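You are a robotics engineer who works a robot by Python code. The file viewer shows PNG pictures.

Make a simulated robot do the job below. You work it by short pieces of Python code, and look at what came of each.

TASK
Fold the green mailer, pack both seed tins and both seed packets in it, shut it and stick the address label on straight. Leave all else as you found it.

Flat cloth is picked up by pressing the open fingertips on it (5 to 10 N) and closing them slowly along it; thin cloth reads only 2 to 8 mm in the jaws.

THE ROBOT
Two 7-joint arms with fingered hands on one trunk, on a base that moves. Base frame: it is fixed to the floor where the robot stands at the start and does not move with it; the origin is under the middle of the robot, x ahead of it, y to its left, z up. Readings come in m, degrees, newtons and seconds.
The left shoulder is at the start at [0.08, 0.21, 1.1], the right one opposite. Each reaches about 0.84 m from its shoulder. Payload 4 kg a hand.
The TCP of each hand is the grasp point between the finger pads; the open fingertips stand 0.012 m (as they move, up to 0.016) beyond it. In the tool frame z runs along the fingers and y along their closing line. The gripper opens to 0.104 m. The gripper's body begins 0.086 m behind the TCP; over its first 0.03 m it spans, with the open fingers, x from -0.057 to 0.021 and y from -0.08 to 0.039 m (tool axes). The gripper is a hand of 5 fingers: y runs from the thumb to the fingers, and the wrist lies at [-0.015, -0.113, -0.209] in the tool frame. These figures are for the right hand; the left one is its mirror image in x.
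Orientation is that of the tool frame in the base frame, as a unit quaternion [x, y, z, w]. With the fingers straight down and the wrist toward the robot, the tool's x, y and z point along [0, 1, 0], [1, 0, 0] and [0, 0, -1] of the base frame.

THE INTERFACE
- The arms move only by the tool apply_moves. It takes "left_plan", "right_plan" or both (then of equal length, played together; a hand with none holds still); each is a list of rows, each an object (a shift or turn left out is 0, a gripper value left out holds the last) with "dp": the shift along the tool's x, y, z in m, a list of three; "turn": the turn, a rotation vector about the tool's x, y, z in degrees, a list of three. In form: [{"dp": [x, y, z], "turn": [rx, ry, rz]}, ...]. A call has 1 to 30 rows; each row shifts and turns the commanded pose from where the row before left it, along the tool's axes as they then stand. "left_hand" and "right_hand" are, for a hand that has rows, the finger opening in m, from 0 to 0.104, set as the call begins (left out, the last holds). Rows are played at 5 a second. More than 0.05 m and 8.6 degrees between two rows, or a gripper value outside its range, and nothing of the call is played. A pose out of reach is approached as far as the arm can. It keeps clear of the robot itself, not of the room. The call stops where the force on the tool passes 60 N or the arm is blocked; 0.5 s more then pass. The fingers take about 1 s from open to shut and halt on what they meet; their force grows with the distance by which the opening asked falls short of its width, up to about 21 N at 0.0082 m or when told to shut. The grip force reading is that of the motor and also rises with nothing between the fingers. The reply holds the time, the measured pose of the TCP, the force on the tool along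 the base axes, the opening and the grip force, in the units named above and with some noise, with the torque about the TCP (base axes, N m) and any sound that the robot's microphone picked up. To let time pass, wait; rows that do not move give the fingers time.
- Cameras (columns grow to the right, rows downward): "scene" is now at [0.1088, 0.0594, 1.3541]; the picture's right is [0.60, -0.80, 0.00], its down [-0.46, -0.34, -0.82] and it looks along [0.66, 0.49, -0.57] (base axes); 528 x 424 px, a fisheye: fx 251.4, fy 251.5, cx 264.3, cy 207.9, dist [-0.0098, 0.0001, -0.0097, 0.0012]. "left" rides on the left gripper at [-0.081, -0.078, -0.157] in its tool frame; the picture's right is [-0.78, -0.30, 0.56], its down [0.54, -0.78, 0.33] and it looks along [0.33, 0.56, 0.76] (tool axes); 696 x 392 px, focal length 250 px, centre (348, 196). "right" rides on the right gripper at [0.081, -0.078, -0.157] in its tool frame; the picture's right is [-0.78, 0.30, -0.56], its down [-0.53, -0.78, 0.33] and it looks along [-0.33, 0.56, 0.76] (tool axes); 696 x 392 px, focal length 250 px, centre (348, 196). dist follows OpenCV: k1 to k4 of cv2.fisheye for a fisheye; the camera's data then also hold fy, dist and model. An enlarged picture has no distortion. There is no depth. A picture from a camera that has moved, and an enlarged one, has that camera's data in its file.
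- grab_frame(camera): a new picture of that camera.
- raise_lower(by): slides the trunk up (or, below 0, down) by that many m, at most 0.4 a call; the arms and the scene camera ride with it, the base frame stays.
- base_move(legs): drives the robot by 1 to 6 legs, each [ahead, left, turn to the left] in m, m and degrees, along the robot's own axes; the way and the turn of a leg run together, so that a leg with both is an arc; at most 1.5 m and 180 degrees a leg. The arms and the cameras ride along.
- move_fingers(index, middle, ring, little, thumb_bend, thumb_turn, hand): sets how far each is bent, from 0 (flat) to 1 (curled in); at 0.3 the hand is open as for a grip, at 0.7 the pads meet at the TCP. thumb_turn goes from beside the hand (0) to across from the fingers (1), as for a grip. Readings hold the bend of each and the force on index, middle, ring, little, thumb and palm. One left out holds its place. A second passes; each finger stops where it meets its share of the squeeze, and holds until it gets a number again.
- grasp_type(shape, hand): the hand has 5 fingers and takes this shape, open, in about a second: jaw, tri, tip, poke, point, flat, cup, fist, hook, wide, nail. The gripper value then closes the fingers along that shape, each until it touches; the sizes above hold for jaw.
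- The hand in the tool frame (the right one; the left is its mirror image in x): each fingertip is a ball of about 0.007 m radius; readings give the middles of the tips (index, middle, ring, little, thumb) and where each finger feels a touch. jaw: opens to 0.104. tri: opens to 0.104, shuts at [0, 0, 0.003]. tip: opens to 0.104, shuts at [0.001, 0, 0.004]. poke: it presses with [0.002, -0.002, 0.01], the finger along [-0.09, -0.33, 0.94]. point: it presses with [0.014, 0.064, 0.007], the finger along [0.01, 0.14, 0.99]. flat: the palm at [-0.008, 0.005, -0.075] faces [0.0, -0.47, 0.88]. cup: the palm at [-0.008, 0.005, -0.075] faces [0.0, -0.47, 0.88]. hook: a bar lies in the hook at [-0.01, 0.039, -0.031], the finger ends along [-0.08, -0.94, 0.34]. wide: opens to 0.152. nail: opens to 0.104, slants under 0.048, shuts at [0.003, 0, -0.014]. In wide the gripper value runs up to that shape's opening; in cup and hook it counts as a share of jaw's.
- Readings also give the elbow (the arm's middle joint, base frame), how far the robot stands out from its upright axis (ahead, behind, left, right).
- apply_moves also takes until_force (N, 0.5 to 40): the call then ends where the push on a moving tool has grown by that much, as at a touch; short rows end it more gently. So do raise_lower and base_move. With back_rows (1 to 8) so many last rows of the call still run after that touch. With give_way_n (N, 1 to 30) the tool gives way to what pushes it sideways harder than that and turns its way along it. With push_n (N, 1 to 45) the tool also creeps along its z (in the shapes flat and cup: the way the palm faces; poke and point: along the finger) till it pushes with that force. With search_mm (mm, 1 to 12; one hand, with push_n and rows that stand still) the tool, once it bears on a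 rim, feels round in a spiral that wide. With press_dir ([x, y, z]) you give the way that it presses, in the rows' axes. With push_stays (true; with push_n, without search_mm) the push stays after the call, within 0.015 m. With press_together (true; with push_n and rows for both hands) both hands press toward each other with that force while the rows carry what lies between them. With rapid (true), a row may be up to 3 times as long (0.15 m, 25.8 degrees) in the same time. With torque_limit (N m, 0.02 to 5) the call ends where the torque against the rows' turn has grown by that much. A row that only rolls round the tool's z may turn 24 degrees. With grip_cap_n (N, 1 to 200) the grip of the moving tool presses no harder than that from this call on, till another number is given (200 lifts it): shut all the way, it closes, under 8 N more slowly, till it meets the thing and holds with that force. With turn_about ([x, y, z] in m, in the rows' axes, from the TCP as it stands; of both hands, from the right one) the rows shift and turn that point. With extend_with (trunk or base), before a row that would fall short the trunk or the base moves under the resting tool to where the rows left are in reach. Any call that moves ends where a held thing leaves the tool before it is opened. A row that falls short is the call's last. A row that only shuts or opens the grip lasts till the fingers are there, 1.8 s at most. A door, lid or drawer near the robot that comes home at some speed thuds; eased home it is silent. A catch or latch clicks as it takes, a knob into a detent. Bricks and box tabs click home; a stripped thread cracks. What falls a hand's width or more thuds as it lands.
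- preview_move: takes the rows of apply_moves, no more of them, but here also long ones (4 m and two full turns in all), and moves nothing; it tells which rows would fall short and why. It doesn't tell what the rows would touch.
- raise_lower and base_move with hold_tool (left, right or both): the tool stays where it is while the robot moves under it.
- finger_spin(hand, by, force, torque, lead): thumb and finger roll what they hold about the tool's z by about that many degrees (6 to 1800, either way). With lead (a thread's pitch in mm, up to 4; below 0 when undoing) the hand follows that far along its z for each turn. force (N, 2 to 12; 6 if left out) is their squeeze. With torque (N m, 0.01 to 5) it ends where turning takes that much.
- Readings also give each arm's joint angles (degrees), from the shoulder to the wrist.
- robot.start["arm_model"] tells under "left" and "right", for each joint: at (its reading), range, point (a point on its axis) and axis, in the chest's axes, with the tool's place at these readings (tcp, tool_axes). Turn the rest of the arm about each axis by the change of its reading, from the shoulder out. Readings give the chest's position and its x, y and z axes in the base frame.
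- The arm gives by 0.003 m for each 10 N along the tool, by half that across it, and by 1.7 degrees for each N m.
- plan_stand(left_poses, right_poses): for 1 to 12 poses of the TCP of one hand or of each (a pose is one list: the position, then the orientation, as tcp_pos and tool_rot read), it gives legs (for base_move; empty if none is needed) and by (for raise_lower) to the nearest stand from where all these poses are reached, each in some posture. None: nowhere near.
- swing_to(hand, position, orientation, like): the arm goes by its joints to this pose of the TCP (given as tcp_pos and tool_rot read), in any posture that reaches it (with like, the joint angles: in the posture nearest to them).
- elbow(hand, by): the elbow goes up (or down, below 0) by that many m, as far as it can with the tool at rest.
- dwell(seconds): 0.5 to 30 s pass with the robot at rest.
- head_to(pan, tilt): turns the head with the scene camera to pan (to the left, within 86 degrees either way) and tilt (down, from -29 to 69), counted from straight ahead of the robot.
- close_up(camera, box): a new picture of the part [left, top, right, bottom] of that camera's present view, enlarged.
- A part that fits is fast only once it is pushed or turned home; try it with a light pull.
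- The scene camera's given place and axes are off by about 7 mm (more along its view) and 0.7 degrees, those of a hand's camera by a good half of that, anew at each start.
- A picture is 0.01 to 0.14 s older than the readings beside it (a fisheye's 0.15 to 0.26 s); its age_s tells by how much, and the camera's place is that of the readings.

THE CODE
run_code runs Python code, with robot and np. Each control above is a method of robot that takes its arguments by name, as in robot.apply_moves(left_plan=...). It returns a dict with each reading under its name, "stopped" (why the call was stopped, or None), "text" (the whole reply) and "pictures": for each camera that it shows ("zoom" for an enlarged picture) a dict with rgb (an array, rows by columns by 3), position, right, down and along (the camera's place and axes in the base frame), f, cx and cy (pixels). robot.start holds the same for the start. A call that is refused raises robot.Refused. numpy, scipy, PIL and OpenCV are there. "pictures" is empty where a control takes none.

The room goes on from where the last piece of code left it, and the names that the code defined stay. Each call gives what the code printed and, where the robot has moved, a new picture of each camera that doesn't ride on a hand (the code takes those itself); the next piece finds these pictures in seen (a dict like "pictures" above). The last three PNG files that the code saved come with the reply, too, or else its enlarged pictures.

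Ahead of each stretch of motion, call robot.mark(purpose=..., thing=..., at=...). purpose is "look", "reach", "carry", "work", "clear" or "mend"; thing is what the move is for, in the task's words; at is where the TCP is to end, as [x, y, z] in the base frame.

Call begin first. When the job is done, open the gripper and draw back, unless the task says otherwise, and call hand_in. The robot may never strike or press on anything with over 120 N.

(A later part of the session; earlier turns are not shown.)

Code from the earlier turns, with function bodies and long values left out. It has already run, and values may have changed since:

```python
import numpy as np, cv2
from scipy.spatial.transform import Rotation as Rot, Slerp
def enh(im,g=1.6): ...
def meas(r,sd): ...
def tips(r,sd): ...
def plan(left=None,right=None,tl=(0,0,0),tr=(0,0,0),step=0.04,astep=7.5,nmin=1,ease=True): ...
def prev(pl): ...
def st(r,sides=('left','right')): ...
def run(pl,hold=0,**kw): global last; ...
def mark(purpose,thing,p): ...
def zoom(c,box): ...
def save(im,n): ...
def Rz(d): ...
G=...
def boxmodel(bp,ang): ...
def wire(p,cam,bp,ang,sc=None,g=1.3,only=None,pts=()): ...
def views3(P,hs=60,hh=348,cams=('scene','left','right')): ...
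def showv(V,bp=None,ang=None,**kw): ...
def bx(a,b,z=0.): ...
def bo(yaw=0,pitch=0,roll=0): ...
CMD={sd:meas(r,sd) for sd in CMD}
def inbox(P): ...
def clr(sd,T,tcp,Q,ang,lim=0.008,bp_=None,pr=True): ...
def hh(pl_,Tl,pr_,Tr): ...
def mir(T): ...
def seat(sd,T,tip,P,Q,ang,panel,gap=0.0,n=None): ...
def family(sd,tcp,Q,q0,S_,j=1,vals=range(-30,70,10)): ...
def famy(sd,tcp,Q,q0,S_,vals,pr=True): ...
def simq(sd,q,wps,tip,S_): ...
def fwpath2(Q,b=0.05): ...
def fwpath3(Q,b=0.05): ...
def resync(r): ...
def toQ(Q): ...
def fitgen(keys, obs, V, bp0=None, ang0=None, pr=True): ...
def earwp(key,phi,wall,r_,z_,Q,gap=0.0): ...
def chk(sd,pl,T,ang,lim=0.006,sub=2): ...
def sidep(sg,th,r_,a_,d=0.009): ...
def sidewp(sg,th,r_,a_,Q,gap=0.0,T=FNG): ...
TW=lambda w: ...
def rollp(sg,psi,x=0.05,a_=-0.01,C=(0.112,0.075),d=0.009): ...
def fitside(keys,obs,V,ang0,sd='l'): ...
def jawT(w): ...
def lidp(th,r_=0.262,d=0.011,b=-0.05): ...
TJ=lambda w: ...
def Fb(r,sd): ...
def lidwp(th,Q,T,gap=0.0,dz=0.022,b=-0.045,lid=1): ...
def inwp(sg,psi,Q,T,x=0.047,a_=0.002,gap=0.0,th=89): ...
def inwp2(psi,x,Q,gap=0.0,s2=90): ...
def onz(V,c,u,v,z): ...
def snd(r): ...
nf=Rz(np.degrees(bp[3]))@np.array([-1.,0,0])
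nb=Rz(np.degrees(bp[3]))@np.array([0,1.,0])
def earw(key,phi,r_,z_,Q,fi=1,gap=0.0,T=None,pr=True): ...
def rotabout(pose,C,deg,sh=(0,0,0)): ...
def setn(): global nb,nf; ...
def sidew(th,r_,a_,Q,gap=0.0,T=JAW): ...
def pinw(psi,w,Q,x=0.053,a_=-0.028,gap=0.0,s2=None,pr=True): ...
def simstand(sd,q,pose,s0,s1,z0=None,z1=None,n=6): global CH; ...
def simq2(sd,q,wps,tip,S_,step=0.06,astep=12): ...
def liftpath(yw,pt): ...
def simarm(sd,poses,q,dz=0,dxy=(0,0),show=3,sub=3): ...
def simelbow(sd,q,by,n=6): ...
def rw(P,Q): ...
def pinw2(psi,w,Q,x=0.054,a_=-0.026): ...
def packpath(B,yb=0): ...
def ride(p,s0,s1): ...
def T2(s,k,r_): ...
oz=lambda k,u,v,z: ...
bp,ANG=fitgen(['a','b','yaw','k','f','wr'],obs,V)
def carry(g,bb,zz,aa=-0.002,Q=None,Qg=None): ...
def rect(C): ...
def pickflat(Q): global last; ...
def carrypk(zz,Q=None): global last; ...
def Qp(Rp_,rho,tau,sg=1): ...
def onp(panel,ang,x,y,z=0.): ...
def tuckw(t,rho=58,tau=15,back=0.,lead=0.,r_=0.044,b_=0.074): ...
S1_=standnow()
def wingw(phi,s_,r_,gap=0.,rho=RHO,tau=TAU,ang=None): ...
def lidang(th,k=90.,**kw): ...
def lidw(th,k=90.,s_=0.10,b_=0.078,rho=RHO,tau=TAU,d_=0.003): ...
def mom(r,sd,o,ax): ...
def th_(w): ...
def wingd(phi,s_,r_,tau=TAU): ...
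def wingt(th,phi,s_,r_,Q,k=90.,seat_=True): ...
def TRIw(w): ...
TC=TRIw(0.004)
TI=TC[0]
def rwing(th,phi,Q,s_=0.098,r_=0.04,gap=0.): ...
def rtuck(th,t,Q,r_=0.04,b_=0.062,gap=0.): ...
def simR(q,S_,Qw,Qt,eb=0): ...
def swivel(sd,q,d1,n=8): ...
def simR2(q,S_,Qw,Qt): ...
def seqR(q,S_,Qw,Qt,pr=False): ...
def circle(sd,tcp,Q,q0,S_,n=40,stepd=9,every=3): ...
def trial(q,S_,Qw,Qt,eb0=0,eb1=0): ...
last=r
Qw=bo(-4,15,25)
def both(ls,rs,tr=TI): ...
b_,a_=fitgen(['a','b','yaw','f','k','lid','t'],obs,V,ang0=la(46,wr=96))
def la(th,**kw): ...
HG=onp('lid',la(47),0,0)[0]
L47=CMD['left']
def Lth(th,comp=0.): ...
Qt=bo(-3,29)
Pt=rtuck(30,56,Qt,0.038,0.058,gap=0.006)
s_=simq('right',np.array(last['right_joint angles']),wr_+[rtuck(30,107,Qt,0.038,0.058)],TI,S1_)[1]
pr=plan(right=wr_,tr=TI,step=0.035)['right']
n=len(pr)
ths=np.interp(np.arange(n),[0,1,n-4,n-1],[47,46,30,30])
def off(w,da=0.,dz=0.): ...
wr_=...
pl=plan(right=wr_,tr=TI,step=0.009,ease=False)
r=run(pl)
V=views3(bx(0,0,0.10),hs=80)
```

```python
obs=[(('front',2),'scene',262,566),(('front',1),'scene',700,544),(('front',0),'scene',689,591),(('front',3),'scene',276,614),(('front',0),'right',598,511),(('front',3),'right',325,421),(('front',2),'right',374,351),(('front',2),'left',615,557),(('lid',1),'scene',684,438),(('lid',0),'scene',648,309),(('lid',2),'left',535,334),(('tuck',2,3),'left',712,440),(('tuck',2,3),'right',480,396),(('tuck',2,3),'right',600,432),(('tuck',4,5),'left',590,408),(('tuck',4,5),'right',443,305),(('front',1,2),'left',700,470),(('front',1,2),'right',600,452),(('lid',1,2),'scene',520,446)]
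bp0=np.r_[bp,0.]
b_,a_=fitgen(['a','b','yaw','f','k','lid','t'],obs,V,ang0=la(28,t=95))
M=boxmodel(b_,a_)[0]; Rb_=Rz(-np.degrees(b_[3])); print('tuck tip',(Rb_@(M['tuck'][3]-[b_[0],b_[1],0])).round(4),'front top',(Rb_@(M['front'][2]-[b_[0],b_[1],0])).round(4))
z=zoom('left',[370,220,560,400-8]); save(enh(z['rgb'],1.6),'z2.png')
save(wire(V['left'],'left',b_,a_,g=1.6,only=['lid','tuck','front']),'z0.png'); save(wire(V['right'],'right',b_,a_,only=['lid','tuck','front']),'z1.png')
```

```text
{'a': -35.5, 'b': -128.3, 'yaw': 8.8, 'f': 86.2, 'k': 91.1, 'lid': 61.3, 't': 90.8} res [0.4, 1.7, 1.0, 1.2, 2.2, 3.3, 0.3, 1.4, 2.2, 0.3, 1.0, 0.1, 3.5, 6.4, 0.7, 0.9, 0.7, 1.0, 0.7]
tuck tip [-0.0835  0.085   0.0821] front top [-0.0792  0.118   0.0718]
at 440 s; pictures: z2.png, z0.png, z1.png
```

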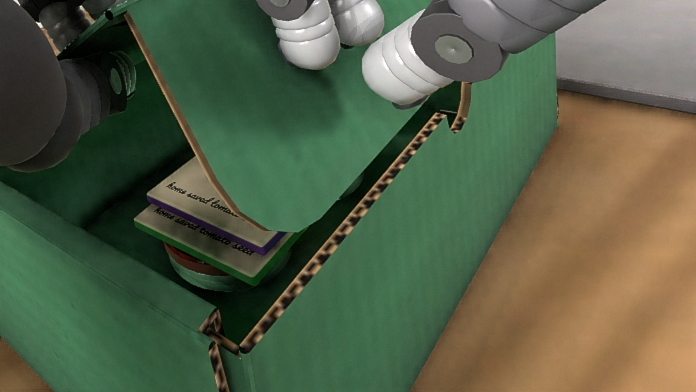

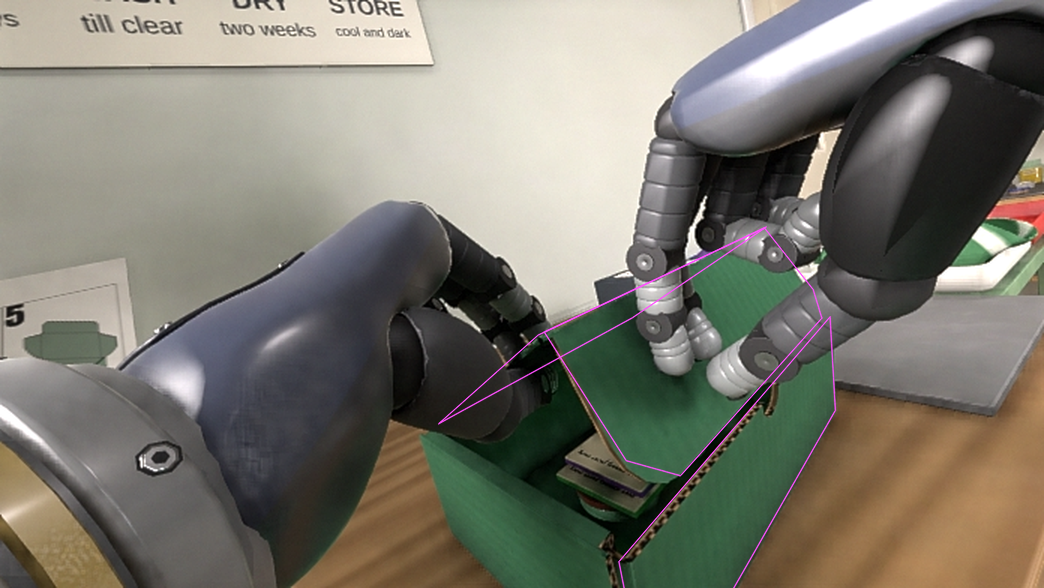

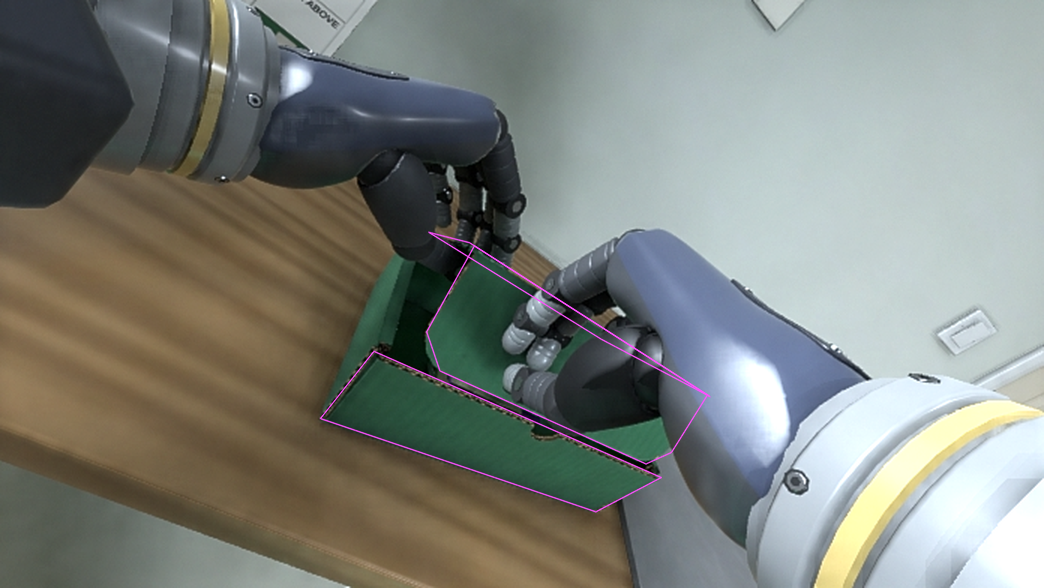

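```python
bp[:]=b_; setn()
o,Rm=onp('tuck',la(27.6,t=91),0,0); print(((tips(last,'right')-o)@Rm).round(4))
Qt2=bo(-3,41)
w=rtuck(27.6,104,Qt2,0.038,0.060); print(inbox(w[0]).round(4),inbox(tips(last,'right')[0]).round(4),inbox(CMD['right'][0]+CMD['right'][1]@TI).round(4),clr('right',TC,w[0]-Qt2@TI,Qt2,la(27.6,t=104),0.02))
w=off(w,0.0085,-0.002)
pl=plan(right=[w],tr=TI,step=0.008,astep=4,ease=False); print(simq('right',np.array(last['right_joint angles']),[w],TI,S1_)[1],hh(meas(last,'left'),mir(jawT(0.004)),pl['right'][-1],TC)); r=prev(pl)
```

```text
[[ 0.0323  0.0577 -0.0075]
 [ 0.0335  0.0406 -0.0095]
 [ 0.0134  0.0279 -0.0671]
 [ 0.0103  0.018  -0.0744]
 [ 0.0454  0.051  -0.0176]]
[-0.0712  0.06    0.1054] [-0.0756  0.0577  0.1149] [-0.0685  0.0591  0.1137] {'front': ('t8', 14), 'lid': ('m4', 16), 'tuck': ('i7', 0)}
ey0.22 err0.000 q4min85 marg14 q[  -3.   48. -115.   85.  -26. -101.  115.] ('l7', 'i4', 14)
4 rows: every row is in reach
right fingertips at the last pose, as now bent (base frame): [[0.449, 0.577, 0.905], [0.456, 0.56, 0.905], [0.42, 0.523, 0.939], [0.421, 0.51, 0.943], [0.441, 0.562, 0.894]]
at 440 s; pictures: scene
```

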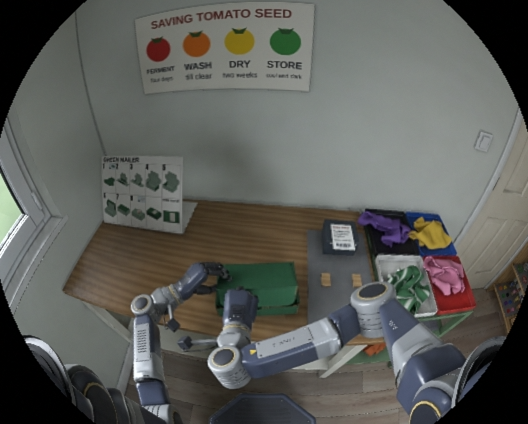

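```python
r=run(pl); st(r,['left']); print(Fb(r,'left'),Fb(r,'right'),snd(r)); print(np.array([inbox(t) for t in tips(r,'right')]).round(3))
V=views3(bx(0,0,0.10),hs=80); showv(V,bp,la(27.6,t=103),only=['lid','tuck','front'])
```

```text
t 441.3 stopped: None
  right p [-0.1212 -0.088   0.1027] err [-6.4  0.1  2.5] 0.7deg F [-7.7 -3.7  4.8] w 0.0046 ff [1.7, 7.0, 0.0, 0.0, 0.0, 0.1] q [-3.9, 47.8, -115.3, 86.1, -26.3, -102.9, 115.3] elb [-0.21 -0.38  0.28]
  + left_touch [[-0.0067, 0.0045, 0.0049], [0.0092, 0.0037, 0.0063], [0.0267, 0.0009, 0.0024], None, [0.0017, -0.0046, 0.0007]]
  + right_touch [[0.0064, 0.0124, 0.0122], [-0.008, 0.0282, -0.0002], None, None, None]
  + right joints allow a turn about the tool's z of [110.0, -120.0]
t 441.3 stopped: None
  left p [-0.0641 -0.0498  0.1184] err [ 2.9  3.  -0.2] 0.8deg F [ 8.4  4.  -4.1] w 0.0033 ff [8.9, 3.7, 1.2, 0.0, 13.3, 0.1] q [18.9, 3.3, -1.1, 77.6, 93.4, -69.4, -78.4] elb [-0.48  0.02  0.18]
  + left_touch [[-0.0067, 0.0045, 0.0049], [0.0092, 0.0037, 0.0063], [0.0267, 0.0009, 0.0024], None, [0.0017, -0.0046, 0.0007]]
  + right_touch [[0.0064, 0.0124, 0.0122], [-0.008, 0.0282, -0.0002], None, None, None]
  + right joints allow a turn about the tool's z of [110.0, -120.0]
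[ 9.   2.7 -4.1] [-8.2 -2.4  4.8] []
[[-0.068  0.062  0.106]
 [-0.07   0.043  0.106]
 [-0.122  0.029  0.139]
 [-0.128  0.019  0.144]
 [-0.083  0.053  0.095]]
at 441 s; pictures: scene, z0.png, z1.png, z2.png
```

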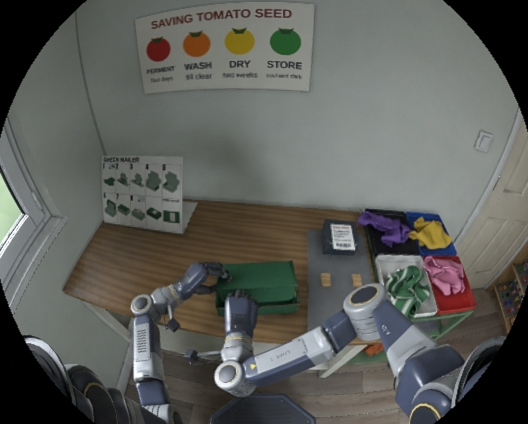

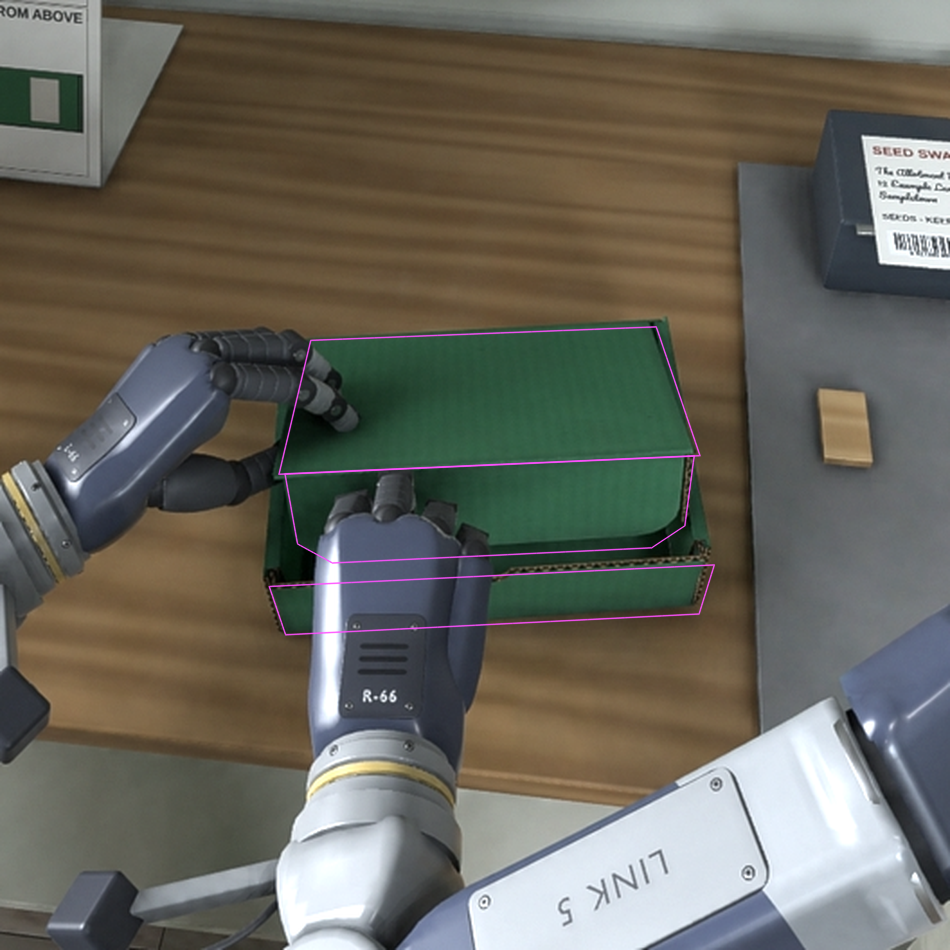

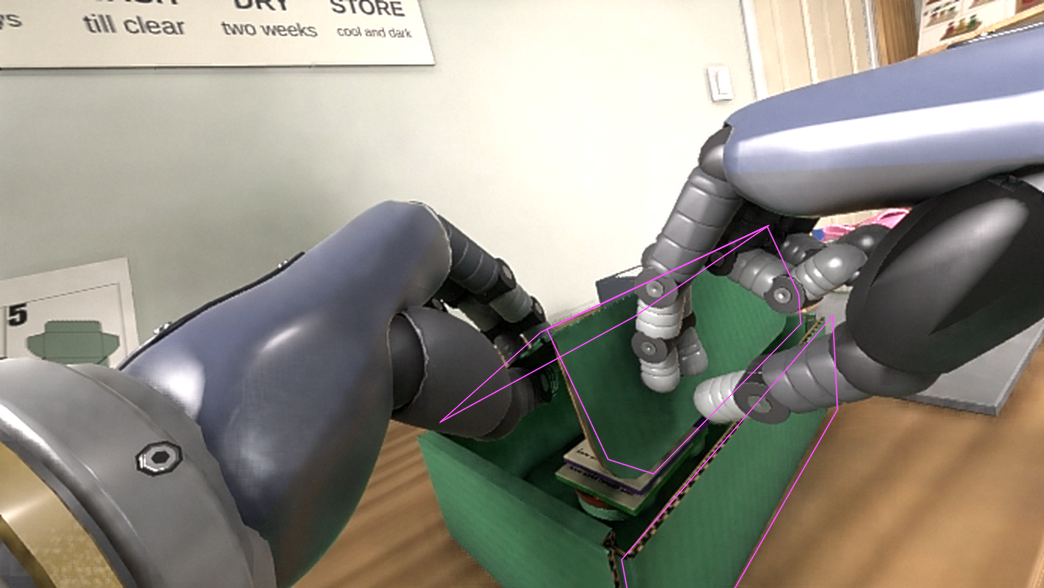

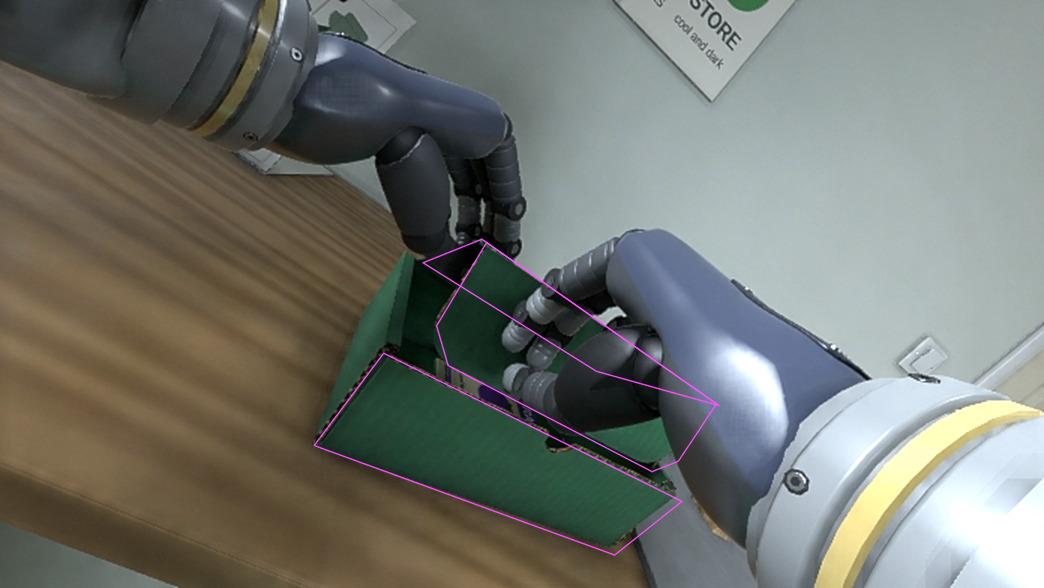

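```python
bp[0]+=0.002; bp[1]+=0.001
HG=onp('lid',la(30),0,0)[0]+nf*0.006; L30=CMD['left']; R30=CMD['right']
def Lth(th):
    Rr=Rot.from_rotvec(-nb*np.radians(30-th)).as_matrix(); return (HG+Rr@(L30[0]-HG),Rr@L30[1])
Pi=R30[0]+R30[1]@TI
ths=[28.3,26.5,24.7,22.7,20.6,18.7]
dz=[-0.004,-0.008,-0.012,-0.013,-0.012,-0.009]; da=[-0.0005,-0.001,-0.0015,-0.005,-0.011,-0.018]; pt=[39,37,35,34,33,32]
pl=both([Lth(t) for t in ths],[(Pi-nf*x+np.array([0,0,z]),bo(-3,p)) for x,z,p in zip(da,dz,pt)])
print(clr('left',mir(jawT(0.004)),*pl['left'][-1],la(19,t=96),0.015))
mark('work','green mailer (tuck flap in)',pl['right'][-1][0])
r=run(pl); print(Fb(r,'left'),Fb(r,'right'),snd(r)); print(np.array([inbox(t) for t in tips(r,'right')]).round(3))
V=views3(bx(0,0,0.10),hs=80); showv(V,bp,la(19,t=97),only=['lid','tuck','front'])
```

```text
{'lid': ('i7', -7), 'tuck': ('l7', -4), 'efl': ('t5', 12), 'sl': ('t5', 8), 's2l': ('t5', 8), 's3l': ('t6', 8), 'wl': ('i7', -4)}
t 443.0 stopped: None
  left p [-0.0727 -0.0517  0.1037] err [1.2 2.2 3.3] 0.4deg F [0.4 0.9 3.9] w 0.0026 ff [11.4, 4.4, 1.0, 0.0, 12.4, 0.0] q [18.8, 2.5, -0.5, 71.2, 102.1, -73.3, -97.4] elb [-0.49  0.02  0.18]
  right p [-0.1377 -0.0909  0.0935] err [-4.7 -0.   0.9] 0.4deg F [-0.7 -1.   0.4] w 0.0039 ff [0.0, 0.6, 0.0, 0.1, 0.0, 0.1] q [-1.4, 47.8, -112.9, 90.9, -19.5, -100.3, 111.7] elb [-0.21 -0.39  0.28]
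  + left_touch [[-0.006, 0.0053, 0.0065], [0.0082, 0.0032, 0.0067], [0.027, 0.0011, 0.0023], None, [0.0029, -0.0044, 0.0011]]
  + right_touch [None, [-0.0069, 0.0325, 0.001], None, None, None]
  + left joints allow a turn about the tool's z of [110.0, -60.0]
  + right joints allow a turn about the tool's z of [120.0, -110.0]
[0.5 0.9 3.9] [-0.8 -0.9  0.4] []
[[-0.087  0.061  0.096]
 [-0.083  0.043  0.096]
 [-0.134  0.028  0.136]
 [-0.139  0.018  0.142]
 [-0.103  0.052  0.086]]
at 443 s; pictures: scene, z0.png, z1.png, z2.png
```

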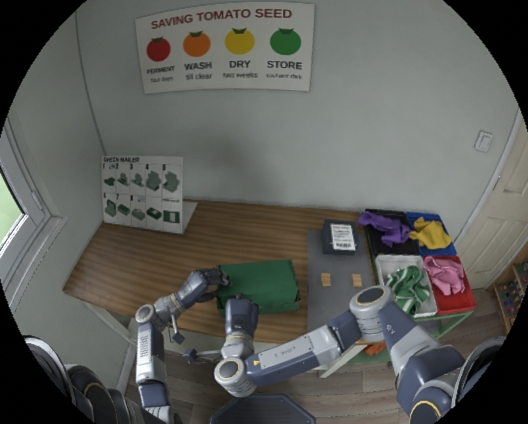

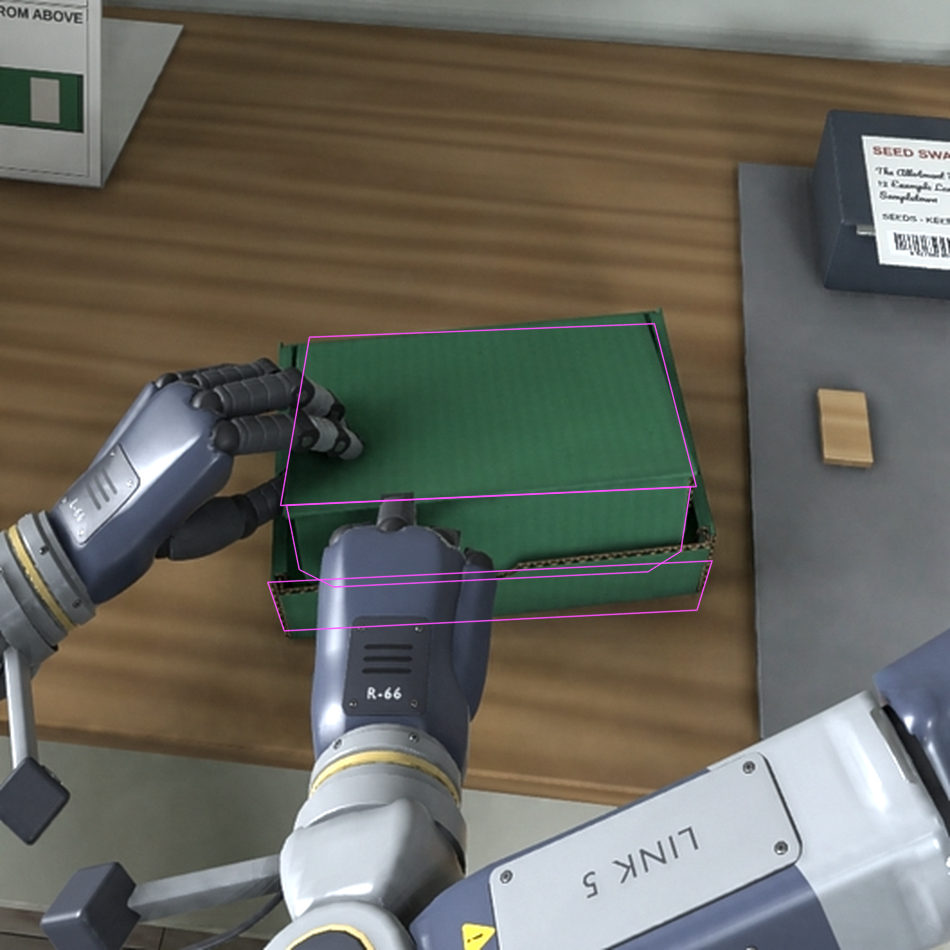

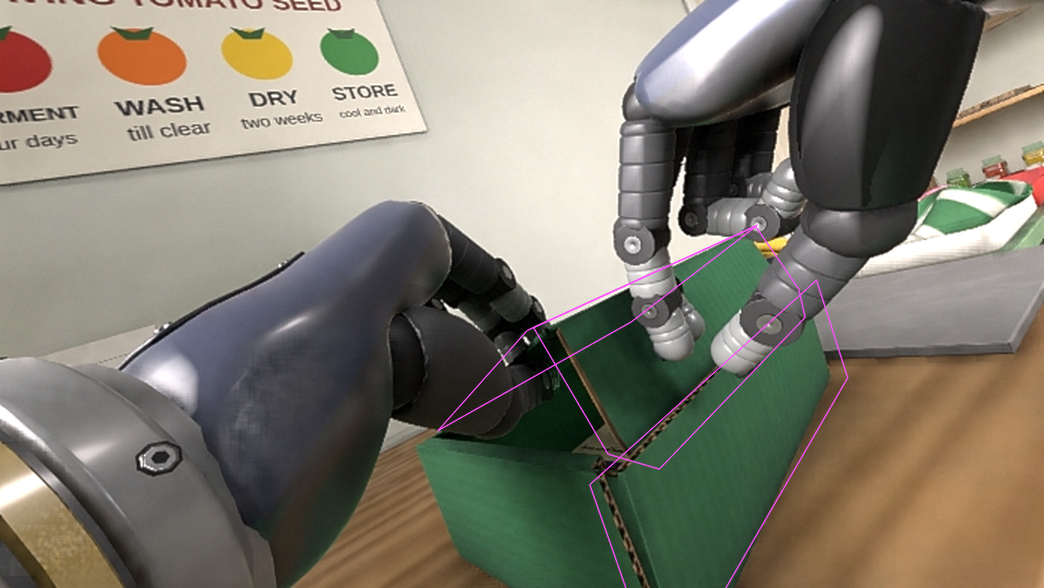

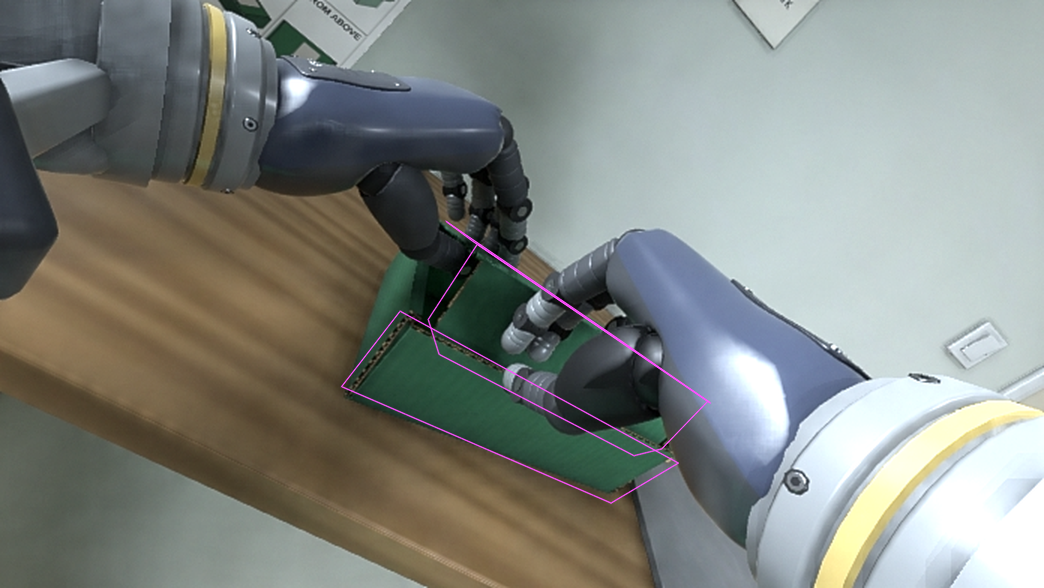

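```python
obs=[(('front',2),'scene',275,592),(('front',1),'scene',713,543),(('front',0),'scene',700,594),(('front',3),'scene',288,637),(('front',0),'right',614,495),(('front',3),'right',347,396),(('front',2),'right',408,323),(('front',2),'left',606,474),(('lid',1),'scene',694,474),(('lid',0),'scene',645,312),(('lid',3),'scene',297,345),(('lid',2),'left',535,332),(('tuck',4,5),'left',600,405),(('front',1,2),'left',680,405),(('front',1,2),'right',630,436),(('lid',1,2),'scene',520,492),(('front',0,3),'left',760,470)]
b_,a_=fitgen(['a','b','yaw','f','k','lid','t'],obs,V,ang0=la(19,t=97))
showv(V,b_,a_,only=['lid','tuck','front','sl'])
```

```text
{'a': -31.4, 'b': -126.7, 'yaw': 12.1, 'f': 85.5, 'k': 90.8, 'lid': 71.0, 't': 91.8} res [0.4, 1.2, 0.2, 0.8, 3.0, 1.4, 2.0, 1.7, 1.5, 0.1, 2.1, 2.4, 0.0, 0.6, 2.6, 0.5, 9.8]
at 443 s; pictures: z0.png, z1.png, z2.png
```

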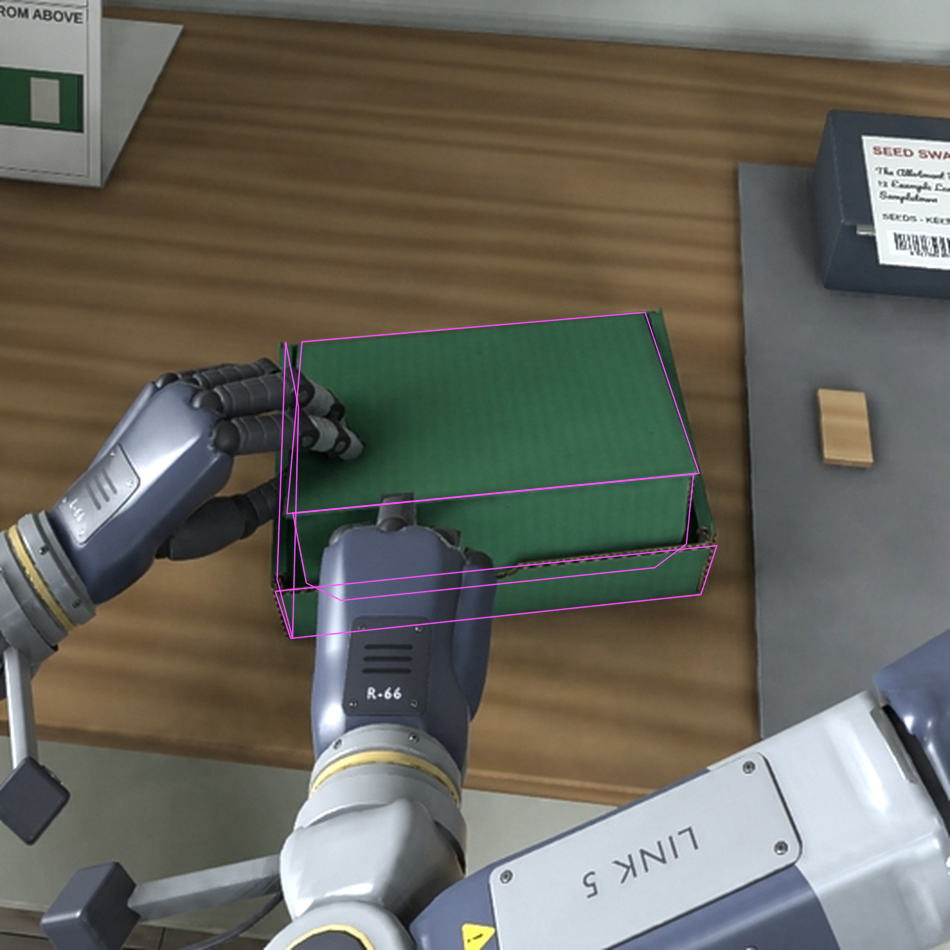

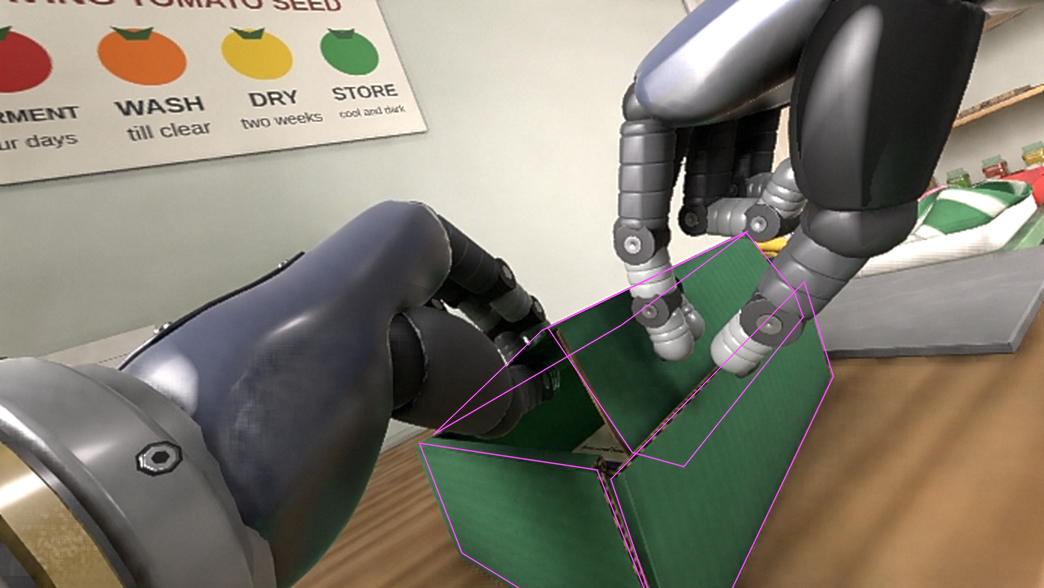

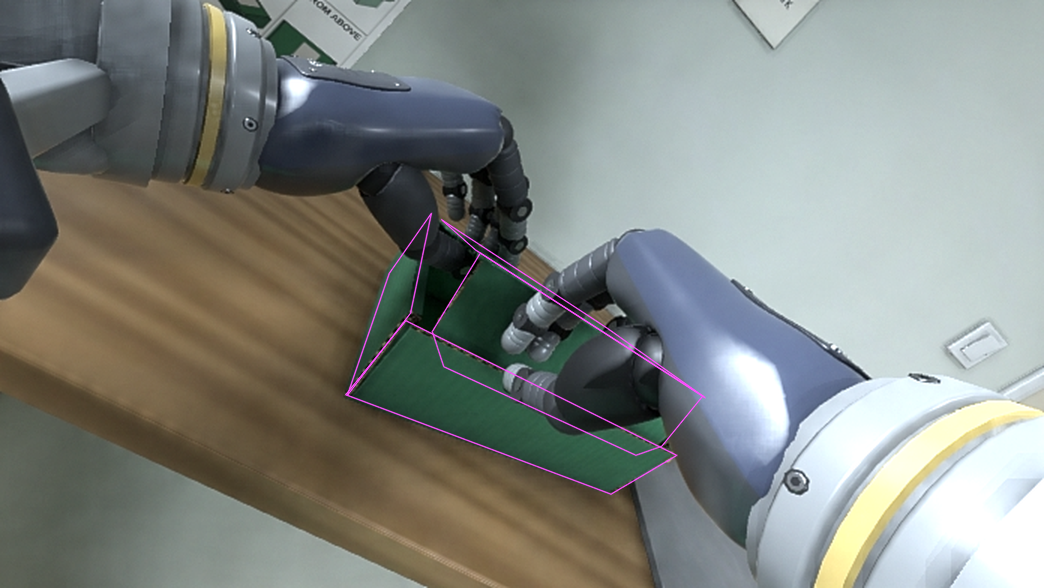

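```python
bp[:]=b_; setn(); ANG.update(t=92,lid=71,k=90.8,f=85.5)
Ql=bo(2,14)
a18=lidang(18.2,90.8)
def rlid(a,Q,s_=0.108,b_=0.004,gap=0.):
    P=onp('lid',a,s_,b_,-0.009)[0]; return seat('right',TC,TI,P,Q,a,'lid',gap),Q
w=rlid(a18,Ql,gap=0.0); print(inbox(w[0]).round(3))
wr_=[(bx(-0.092,0.05,0.125),bo(-3,28)),(bx(-0.07,0.025,0.148),bo(0,20)),off(w,0.004,0.008),off(w,0.004,0.0)]
pl=plan(right=wr_,tr=TI,step=0.025); chk('right',pl,TC,a18,0.01); print(simq('right',np.array(last['right_joint angles']),wr_,TI,S1_)[1],[hh(meas(last,'left'),mir(jawT(0.004)),p,TC)[2] for p in pl['right']]); r=prev(pl)
if 'every row' in r['text']:
    mark('reach','green mailer (lid)',pl['right'][-1][0])
    r=run(pl); print(Fb(r,'left'),Fb(r,'right'),snd(r)); print(np.array([inbox(t) for t in tips(r,'right')]).round(3)); print(clr('right',TC,*meas(r,'right'),a18,0.02))
```

```text
[-0.023  0.004  0.125]
right 7 rows {'tuck': ('i7', 7, 'row1'), 'lid': ('t8', 1, 'row7')}
ey0.24 err0.000 q4min97 marg15 q[  21.   63. -106.  100.    8.  -74.   90.] [15, 23, 27, 35, 45, 53, 52]
7 rows: every row is in reach
right fingertips at the last pose, as now bent (base frame): [[0.518, 0.553, 0.927], [0.532, 0.543, 0.927], [0.514, 0.508, 0.98], [0.519, 0.498, 0.986], [0.509, 0.536, 0.923]]
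t 445.0 stopped: None
  right p [-0.0624 -0.1375  0.1269] err [-3.9 -0.1  0.7] 0.3deg F [ 0.2 -0.2 -0.3] w 0.0033 ff [0.1, 0.0, 0.1, 0.1, 0.0, 0.0] q [21.0, 62.3, -107.1, 100.6, 6.8, -74.9, 90.6] elb [-0.19 -0.49  0.34]
  + left_touch [[-0.0055, 0.0044, 0.005], [0.0087, 0.004, 0.0087], [0.0267, 0.0015, 0.0006], None, [0.0005, -0.0037, 0.0009]]
  + right joints allow a turn about the tool's z of [110.0, -80.0]
[ 1.9 -0.4  3.7] [ 0.2 -0.3 -0.3] []
[[-0.023  0.006  0.126]
 [-0.024 -0.012  0.125]
 [-0.052 -0.031  0.178]
 [-0.054 -0.041  0.185]
 [-0.04  -0.004  0.122]]
{'lid': ('t8', 1), 'tuck': ('t7', 8)}
at 445 s; pictures: scene
```

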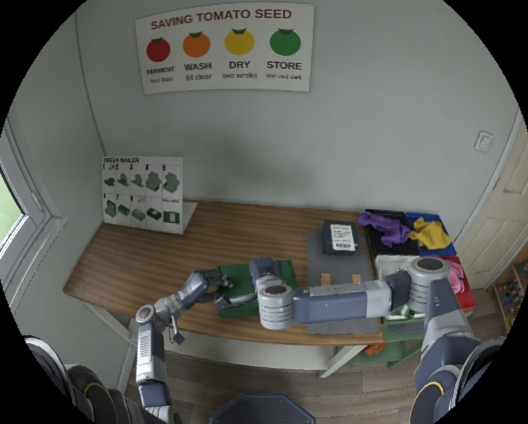

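```python
o,Rm=onp('lid',a18,0,0); s_,b__,d_=Rm.T
Pl,Qlh=meas(last,'left'); Qlh=CMD['left'][1]
u=np.cos(np.radians(65))*s_+np.sin(np.radians(65))*b__
wl_=[(Pl-d_*0.002+u*0.002,Qlh),(Pl-d_*0.003+u*0.015,Qlh),(Pl-d_*0.002+u*0.04,Qlh),(Pl-d_*0.012+u*0.075,Qlh)]
pl={'left':[wl_[0]]+[(Pl-d_*x+u*y,Qlh) for x,y in ((0.003,0.008),(0.003,0.02),(0.002,0.036),(0.004,0.055),(0.012,0.075))]}
chk('left',pl,mir(jawT(0.016)),dict(a18,wl=175),0.012)
mark('clear','green mailer (lid)',pl['left'][-1][0])
r=run(pl,left_hand=0.018); print(Fb(r,'left'),Fb(r,'right'),snd(r),r['right_finger forces']); print(np.array([inbox(t) for t in tips(r,'left')]).round(3))
V=views3(bx(0,0,0.10),hs=80); showv(V,bp,dict(a18,wl=90),only=['lid','wl','front'])
```

```text
left 6 rows {'lid': ('m7', 0, 'row1'), 'tuck': ('r7', 5, 'row4'), 'efl': ('t5', 11, 'row1'), 'sl': ('t5', 8, 'row1'), 's2l': ('t6', 6, 'row1'), 's3l': ('t6', 6, 'row1'), 'wl': ('m7', 3, 'row4')}
t 446.6 stopped: None
  left p [-0.1149  0.0102  0.1257] err [-2.1  1.3  0.9] 0.4deg F [-1.   0.5  0. ] w 0.0185 ff [0.0, 0.1, 0.1, 0.0, 0.0, 0.0] q [26.7, 1.3, 6.7, 76.5, 96.6, -87.1, -90.7] elb [-0.49  0.01  0.18]
  + right_touch [None, None, None, None, [0.0024, -0.0113, 0.0125]]
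  + left joints allow a turn about the tool's z of [110.0, -220.0]
[-0.8  0.7  0. ] [ 1.6 -0.3  2.5] [] [0.0, 0.2, 0.0, 0.1, 2.9, 0.1]
[[-0.05   0.14   0.139]
 [-0.036  0.147  0.135]
 [-0.024  0.159  0.133]
 [-0.014  0.175  0.138]
 [-0.059  0.155  0.11 ]]
at 447 s; pictures: scene, z0.png, z1.png, z2.png
```

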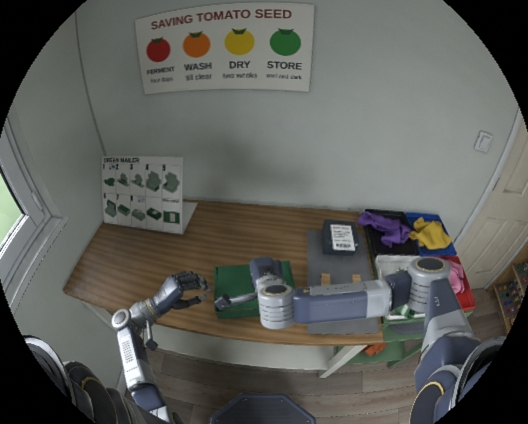

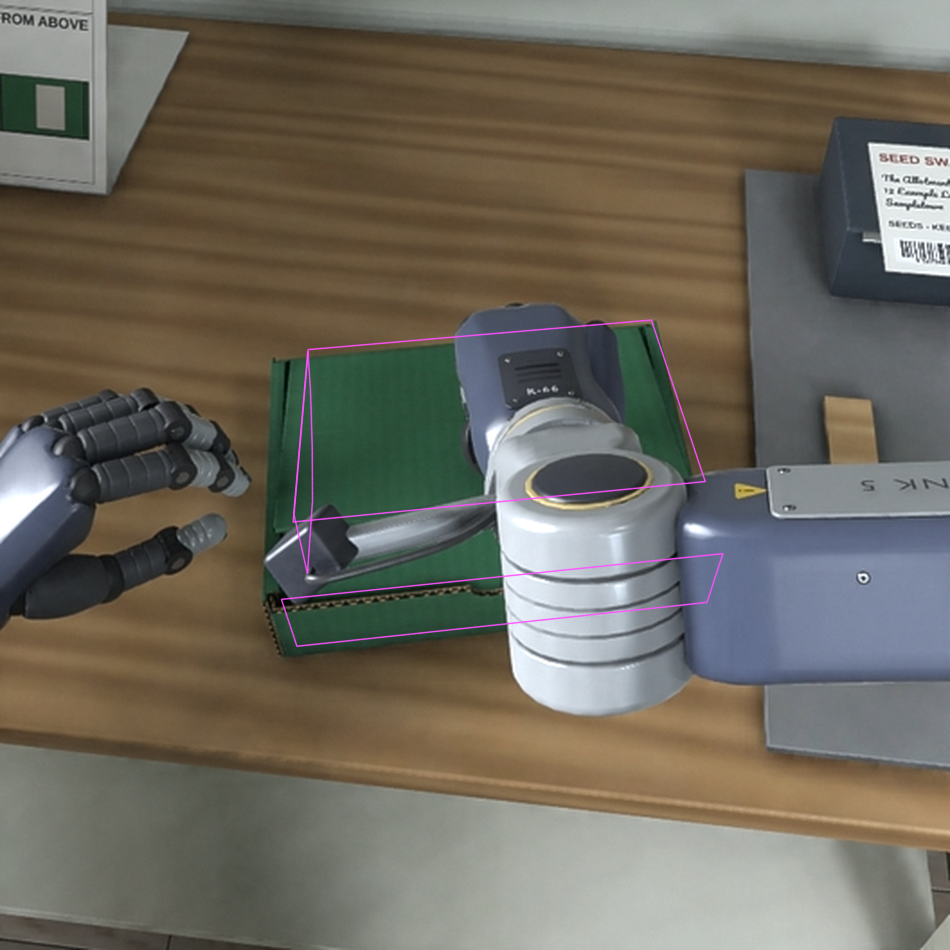

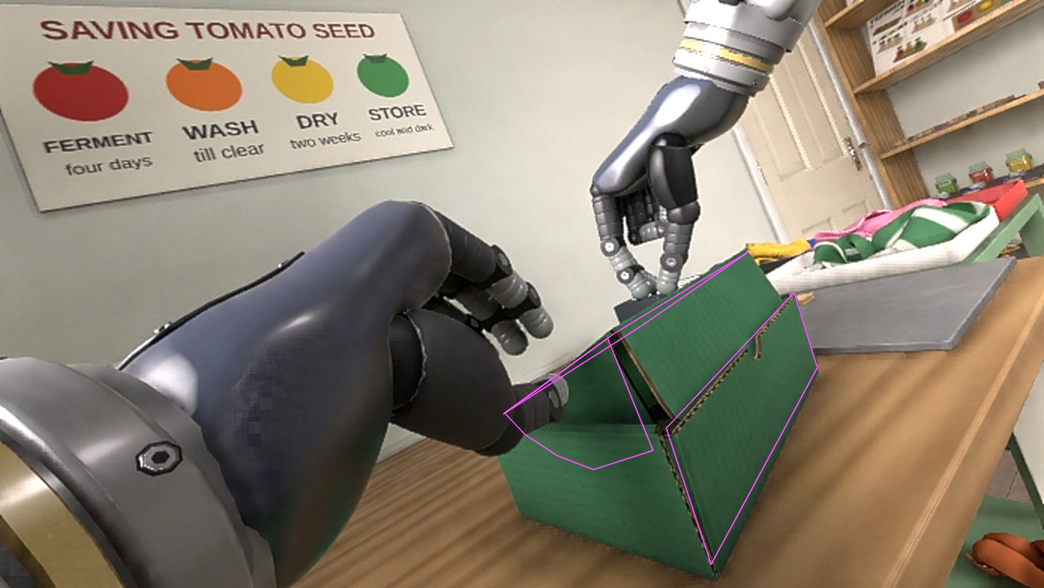

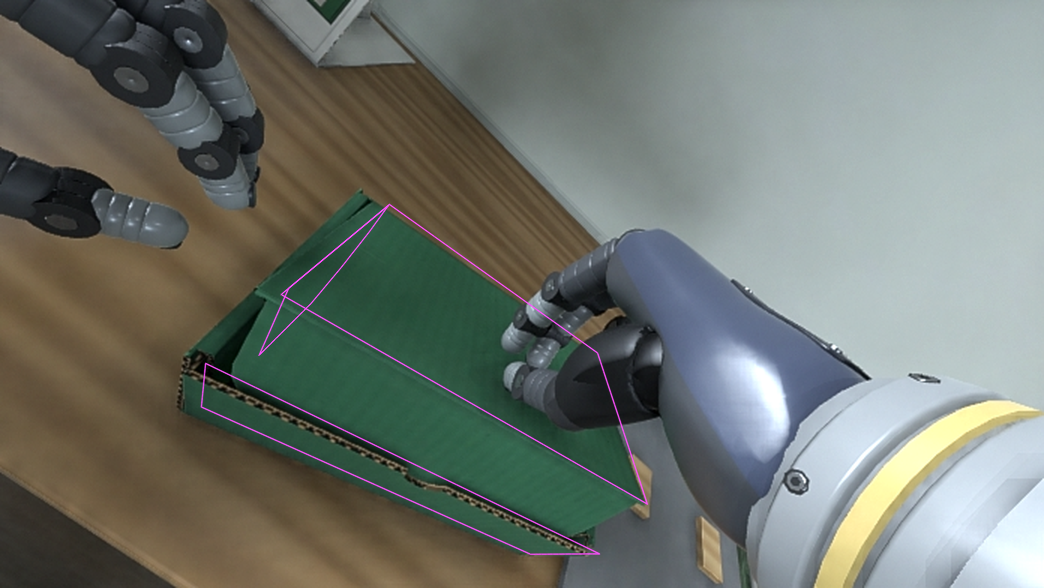

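```python
R0_=CMD['right']; Ql2=bo(2,8)
Pth=R0_[0]+R0_[1]@TC[4]
wr_=[(Pth+nf*0.005+np.array([0,0,-0.018]),bo(2,11)),(Pth+nf*0.0075+np.array([0,0,-0.034]),Ql2),(Pth+nf*0.008+np.array([0,0,-0.052]),Ql2)]
pl=plan(right=wr_,tr=TC[4],step=0.008,ease=False)
mark('work','green mailer (press the lid shut)',pl['right'][-1][0]+np.array([0,0,0.01]))
r=run(pl,until_force=12); print(Fb(r,'right'),snd(r),r['text'][:300]); print(np.array([inbox(t) for t in tips(r,'right')]).round(4))
V=views3(bx(0,0,0.07),hs=80); showv(V)
```

```text
t 449.5 stopped: stopped in row 7 (right hand): the force on the tool changed by as much as was asked; the commanded pose now lies on the row's line, as far along as the tool got
  right p [-0.0693 -0.1382  0.0829] err [0. 0. 0.] 0.4deg F [-0.1  0.2  3. ] w 0.0006 ff [0.1, 0.0, 0.0, 0.1, 4.0, 0.0] q [20.4, 59.3, -107.6, 95.1, 10.3, -70.8, 88.6] elb [-0.19 -0.48  0.33]
  + right_touch [None, None, None, None, [0.0027, -0.0143, 0.0123]]
  + right joints allow a turn about the tool's z of [120.0, -70.0]
  + stopped in row 7 (right hand) the force on the tool changed by as much as was asked; the commanded pose now lies on the row's line, as far along as the tool got
[-0.1  0.2  3. ] [] time: 449.5
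left_tcp_pos: [0.4098, 0.6555, 0.9266]
left_tool_rot: [0.703, 0.507, 0.187, 0.463]
left_contact_force: [0.5, -0.1, 0.2]
left_wrist_torque: [0.0, -0.01, 0.07]
left_width: 0.0186
left_gripper_force: 0.0
left_shape: jaw
left_bend: [0.63, 0.63, 0.63, 0.63, 0.63, 1.0]
left_finger forces: [0.1
[[-0.0301  0.0066  0.0811]
 [-0.0307 -0.0115  0.0806]
 [-0.0538 -0.0299  0.136 ]
 [-0.0551 -0.0404  0.1431]
 [-0.0496 -0.0027  0.0777]]
at 450 s; pictures: scene, z0.png, z1.png, z2.png
```

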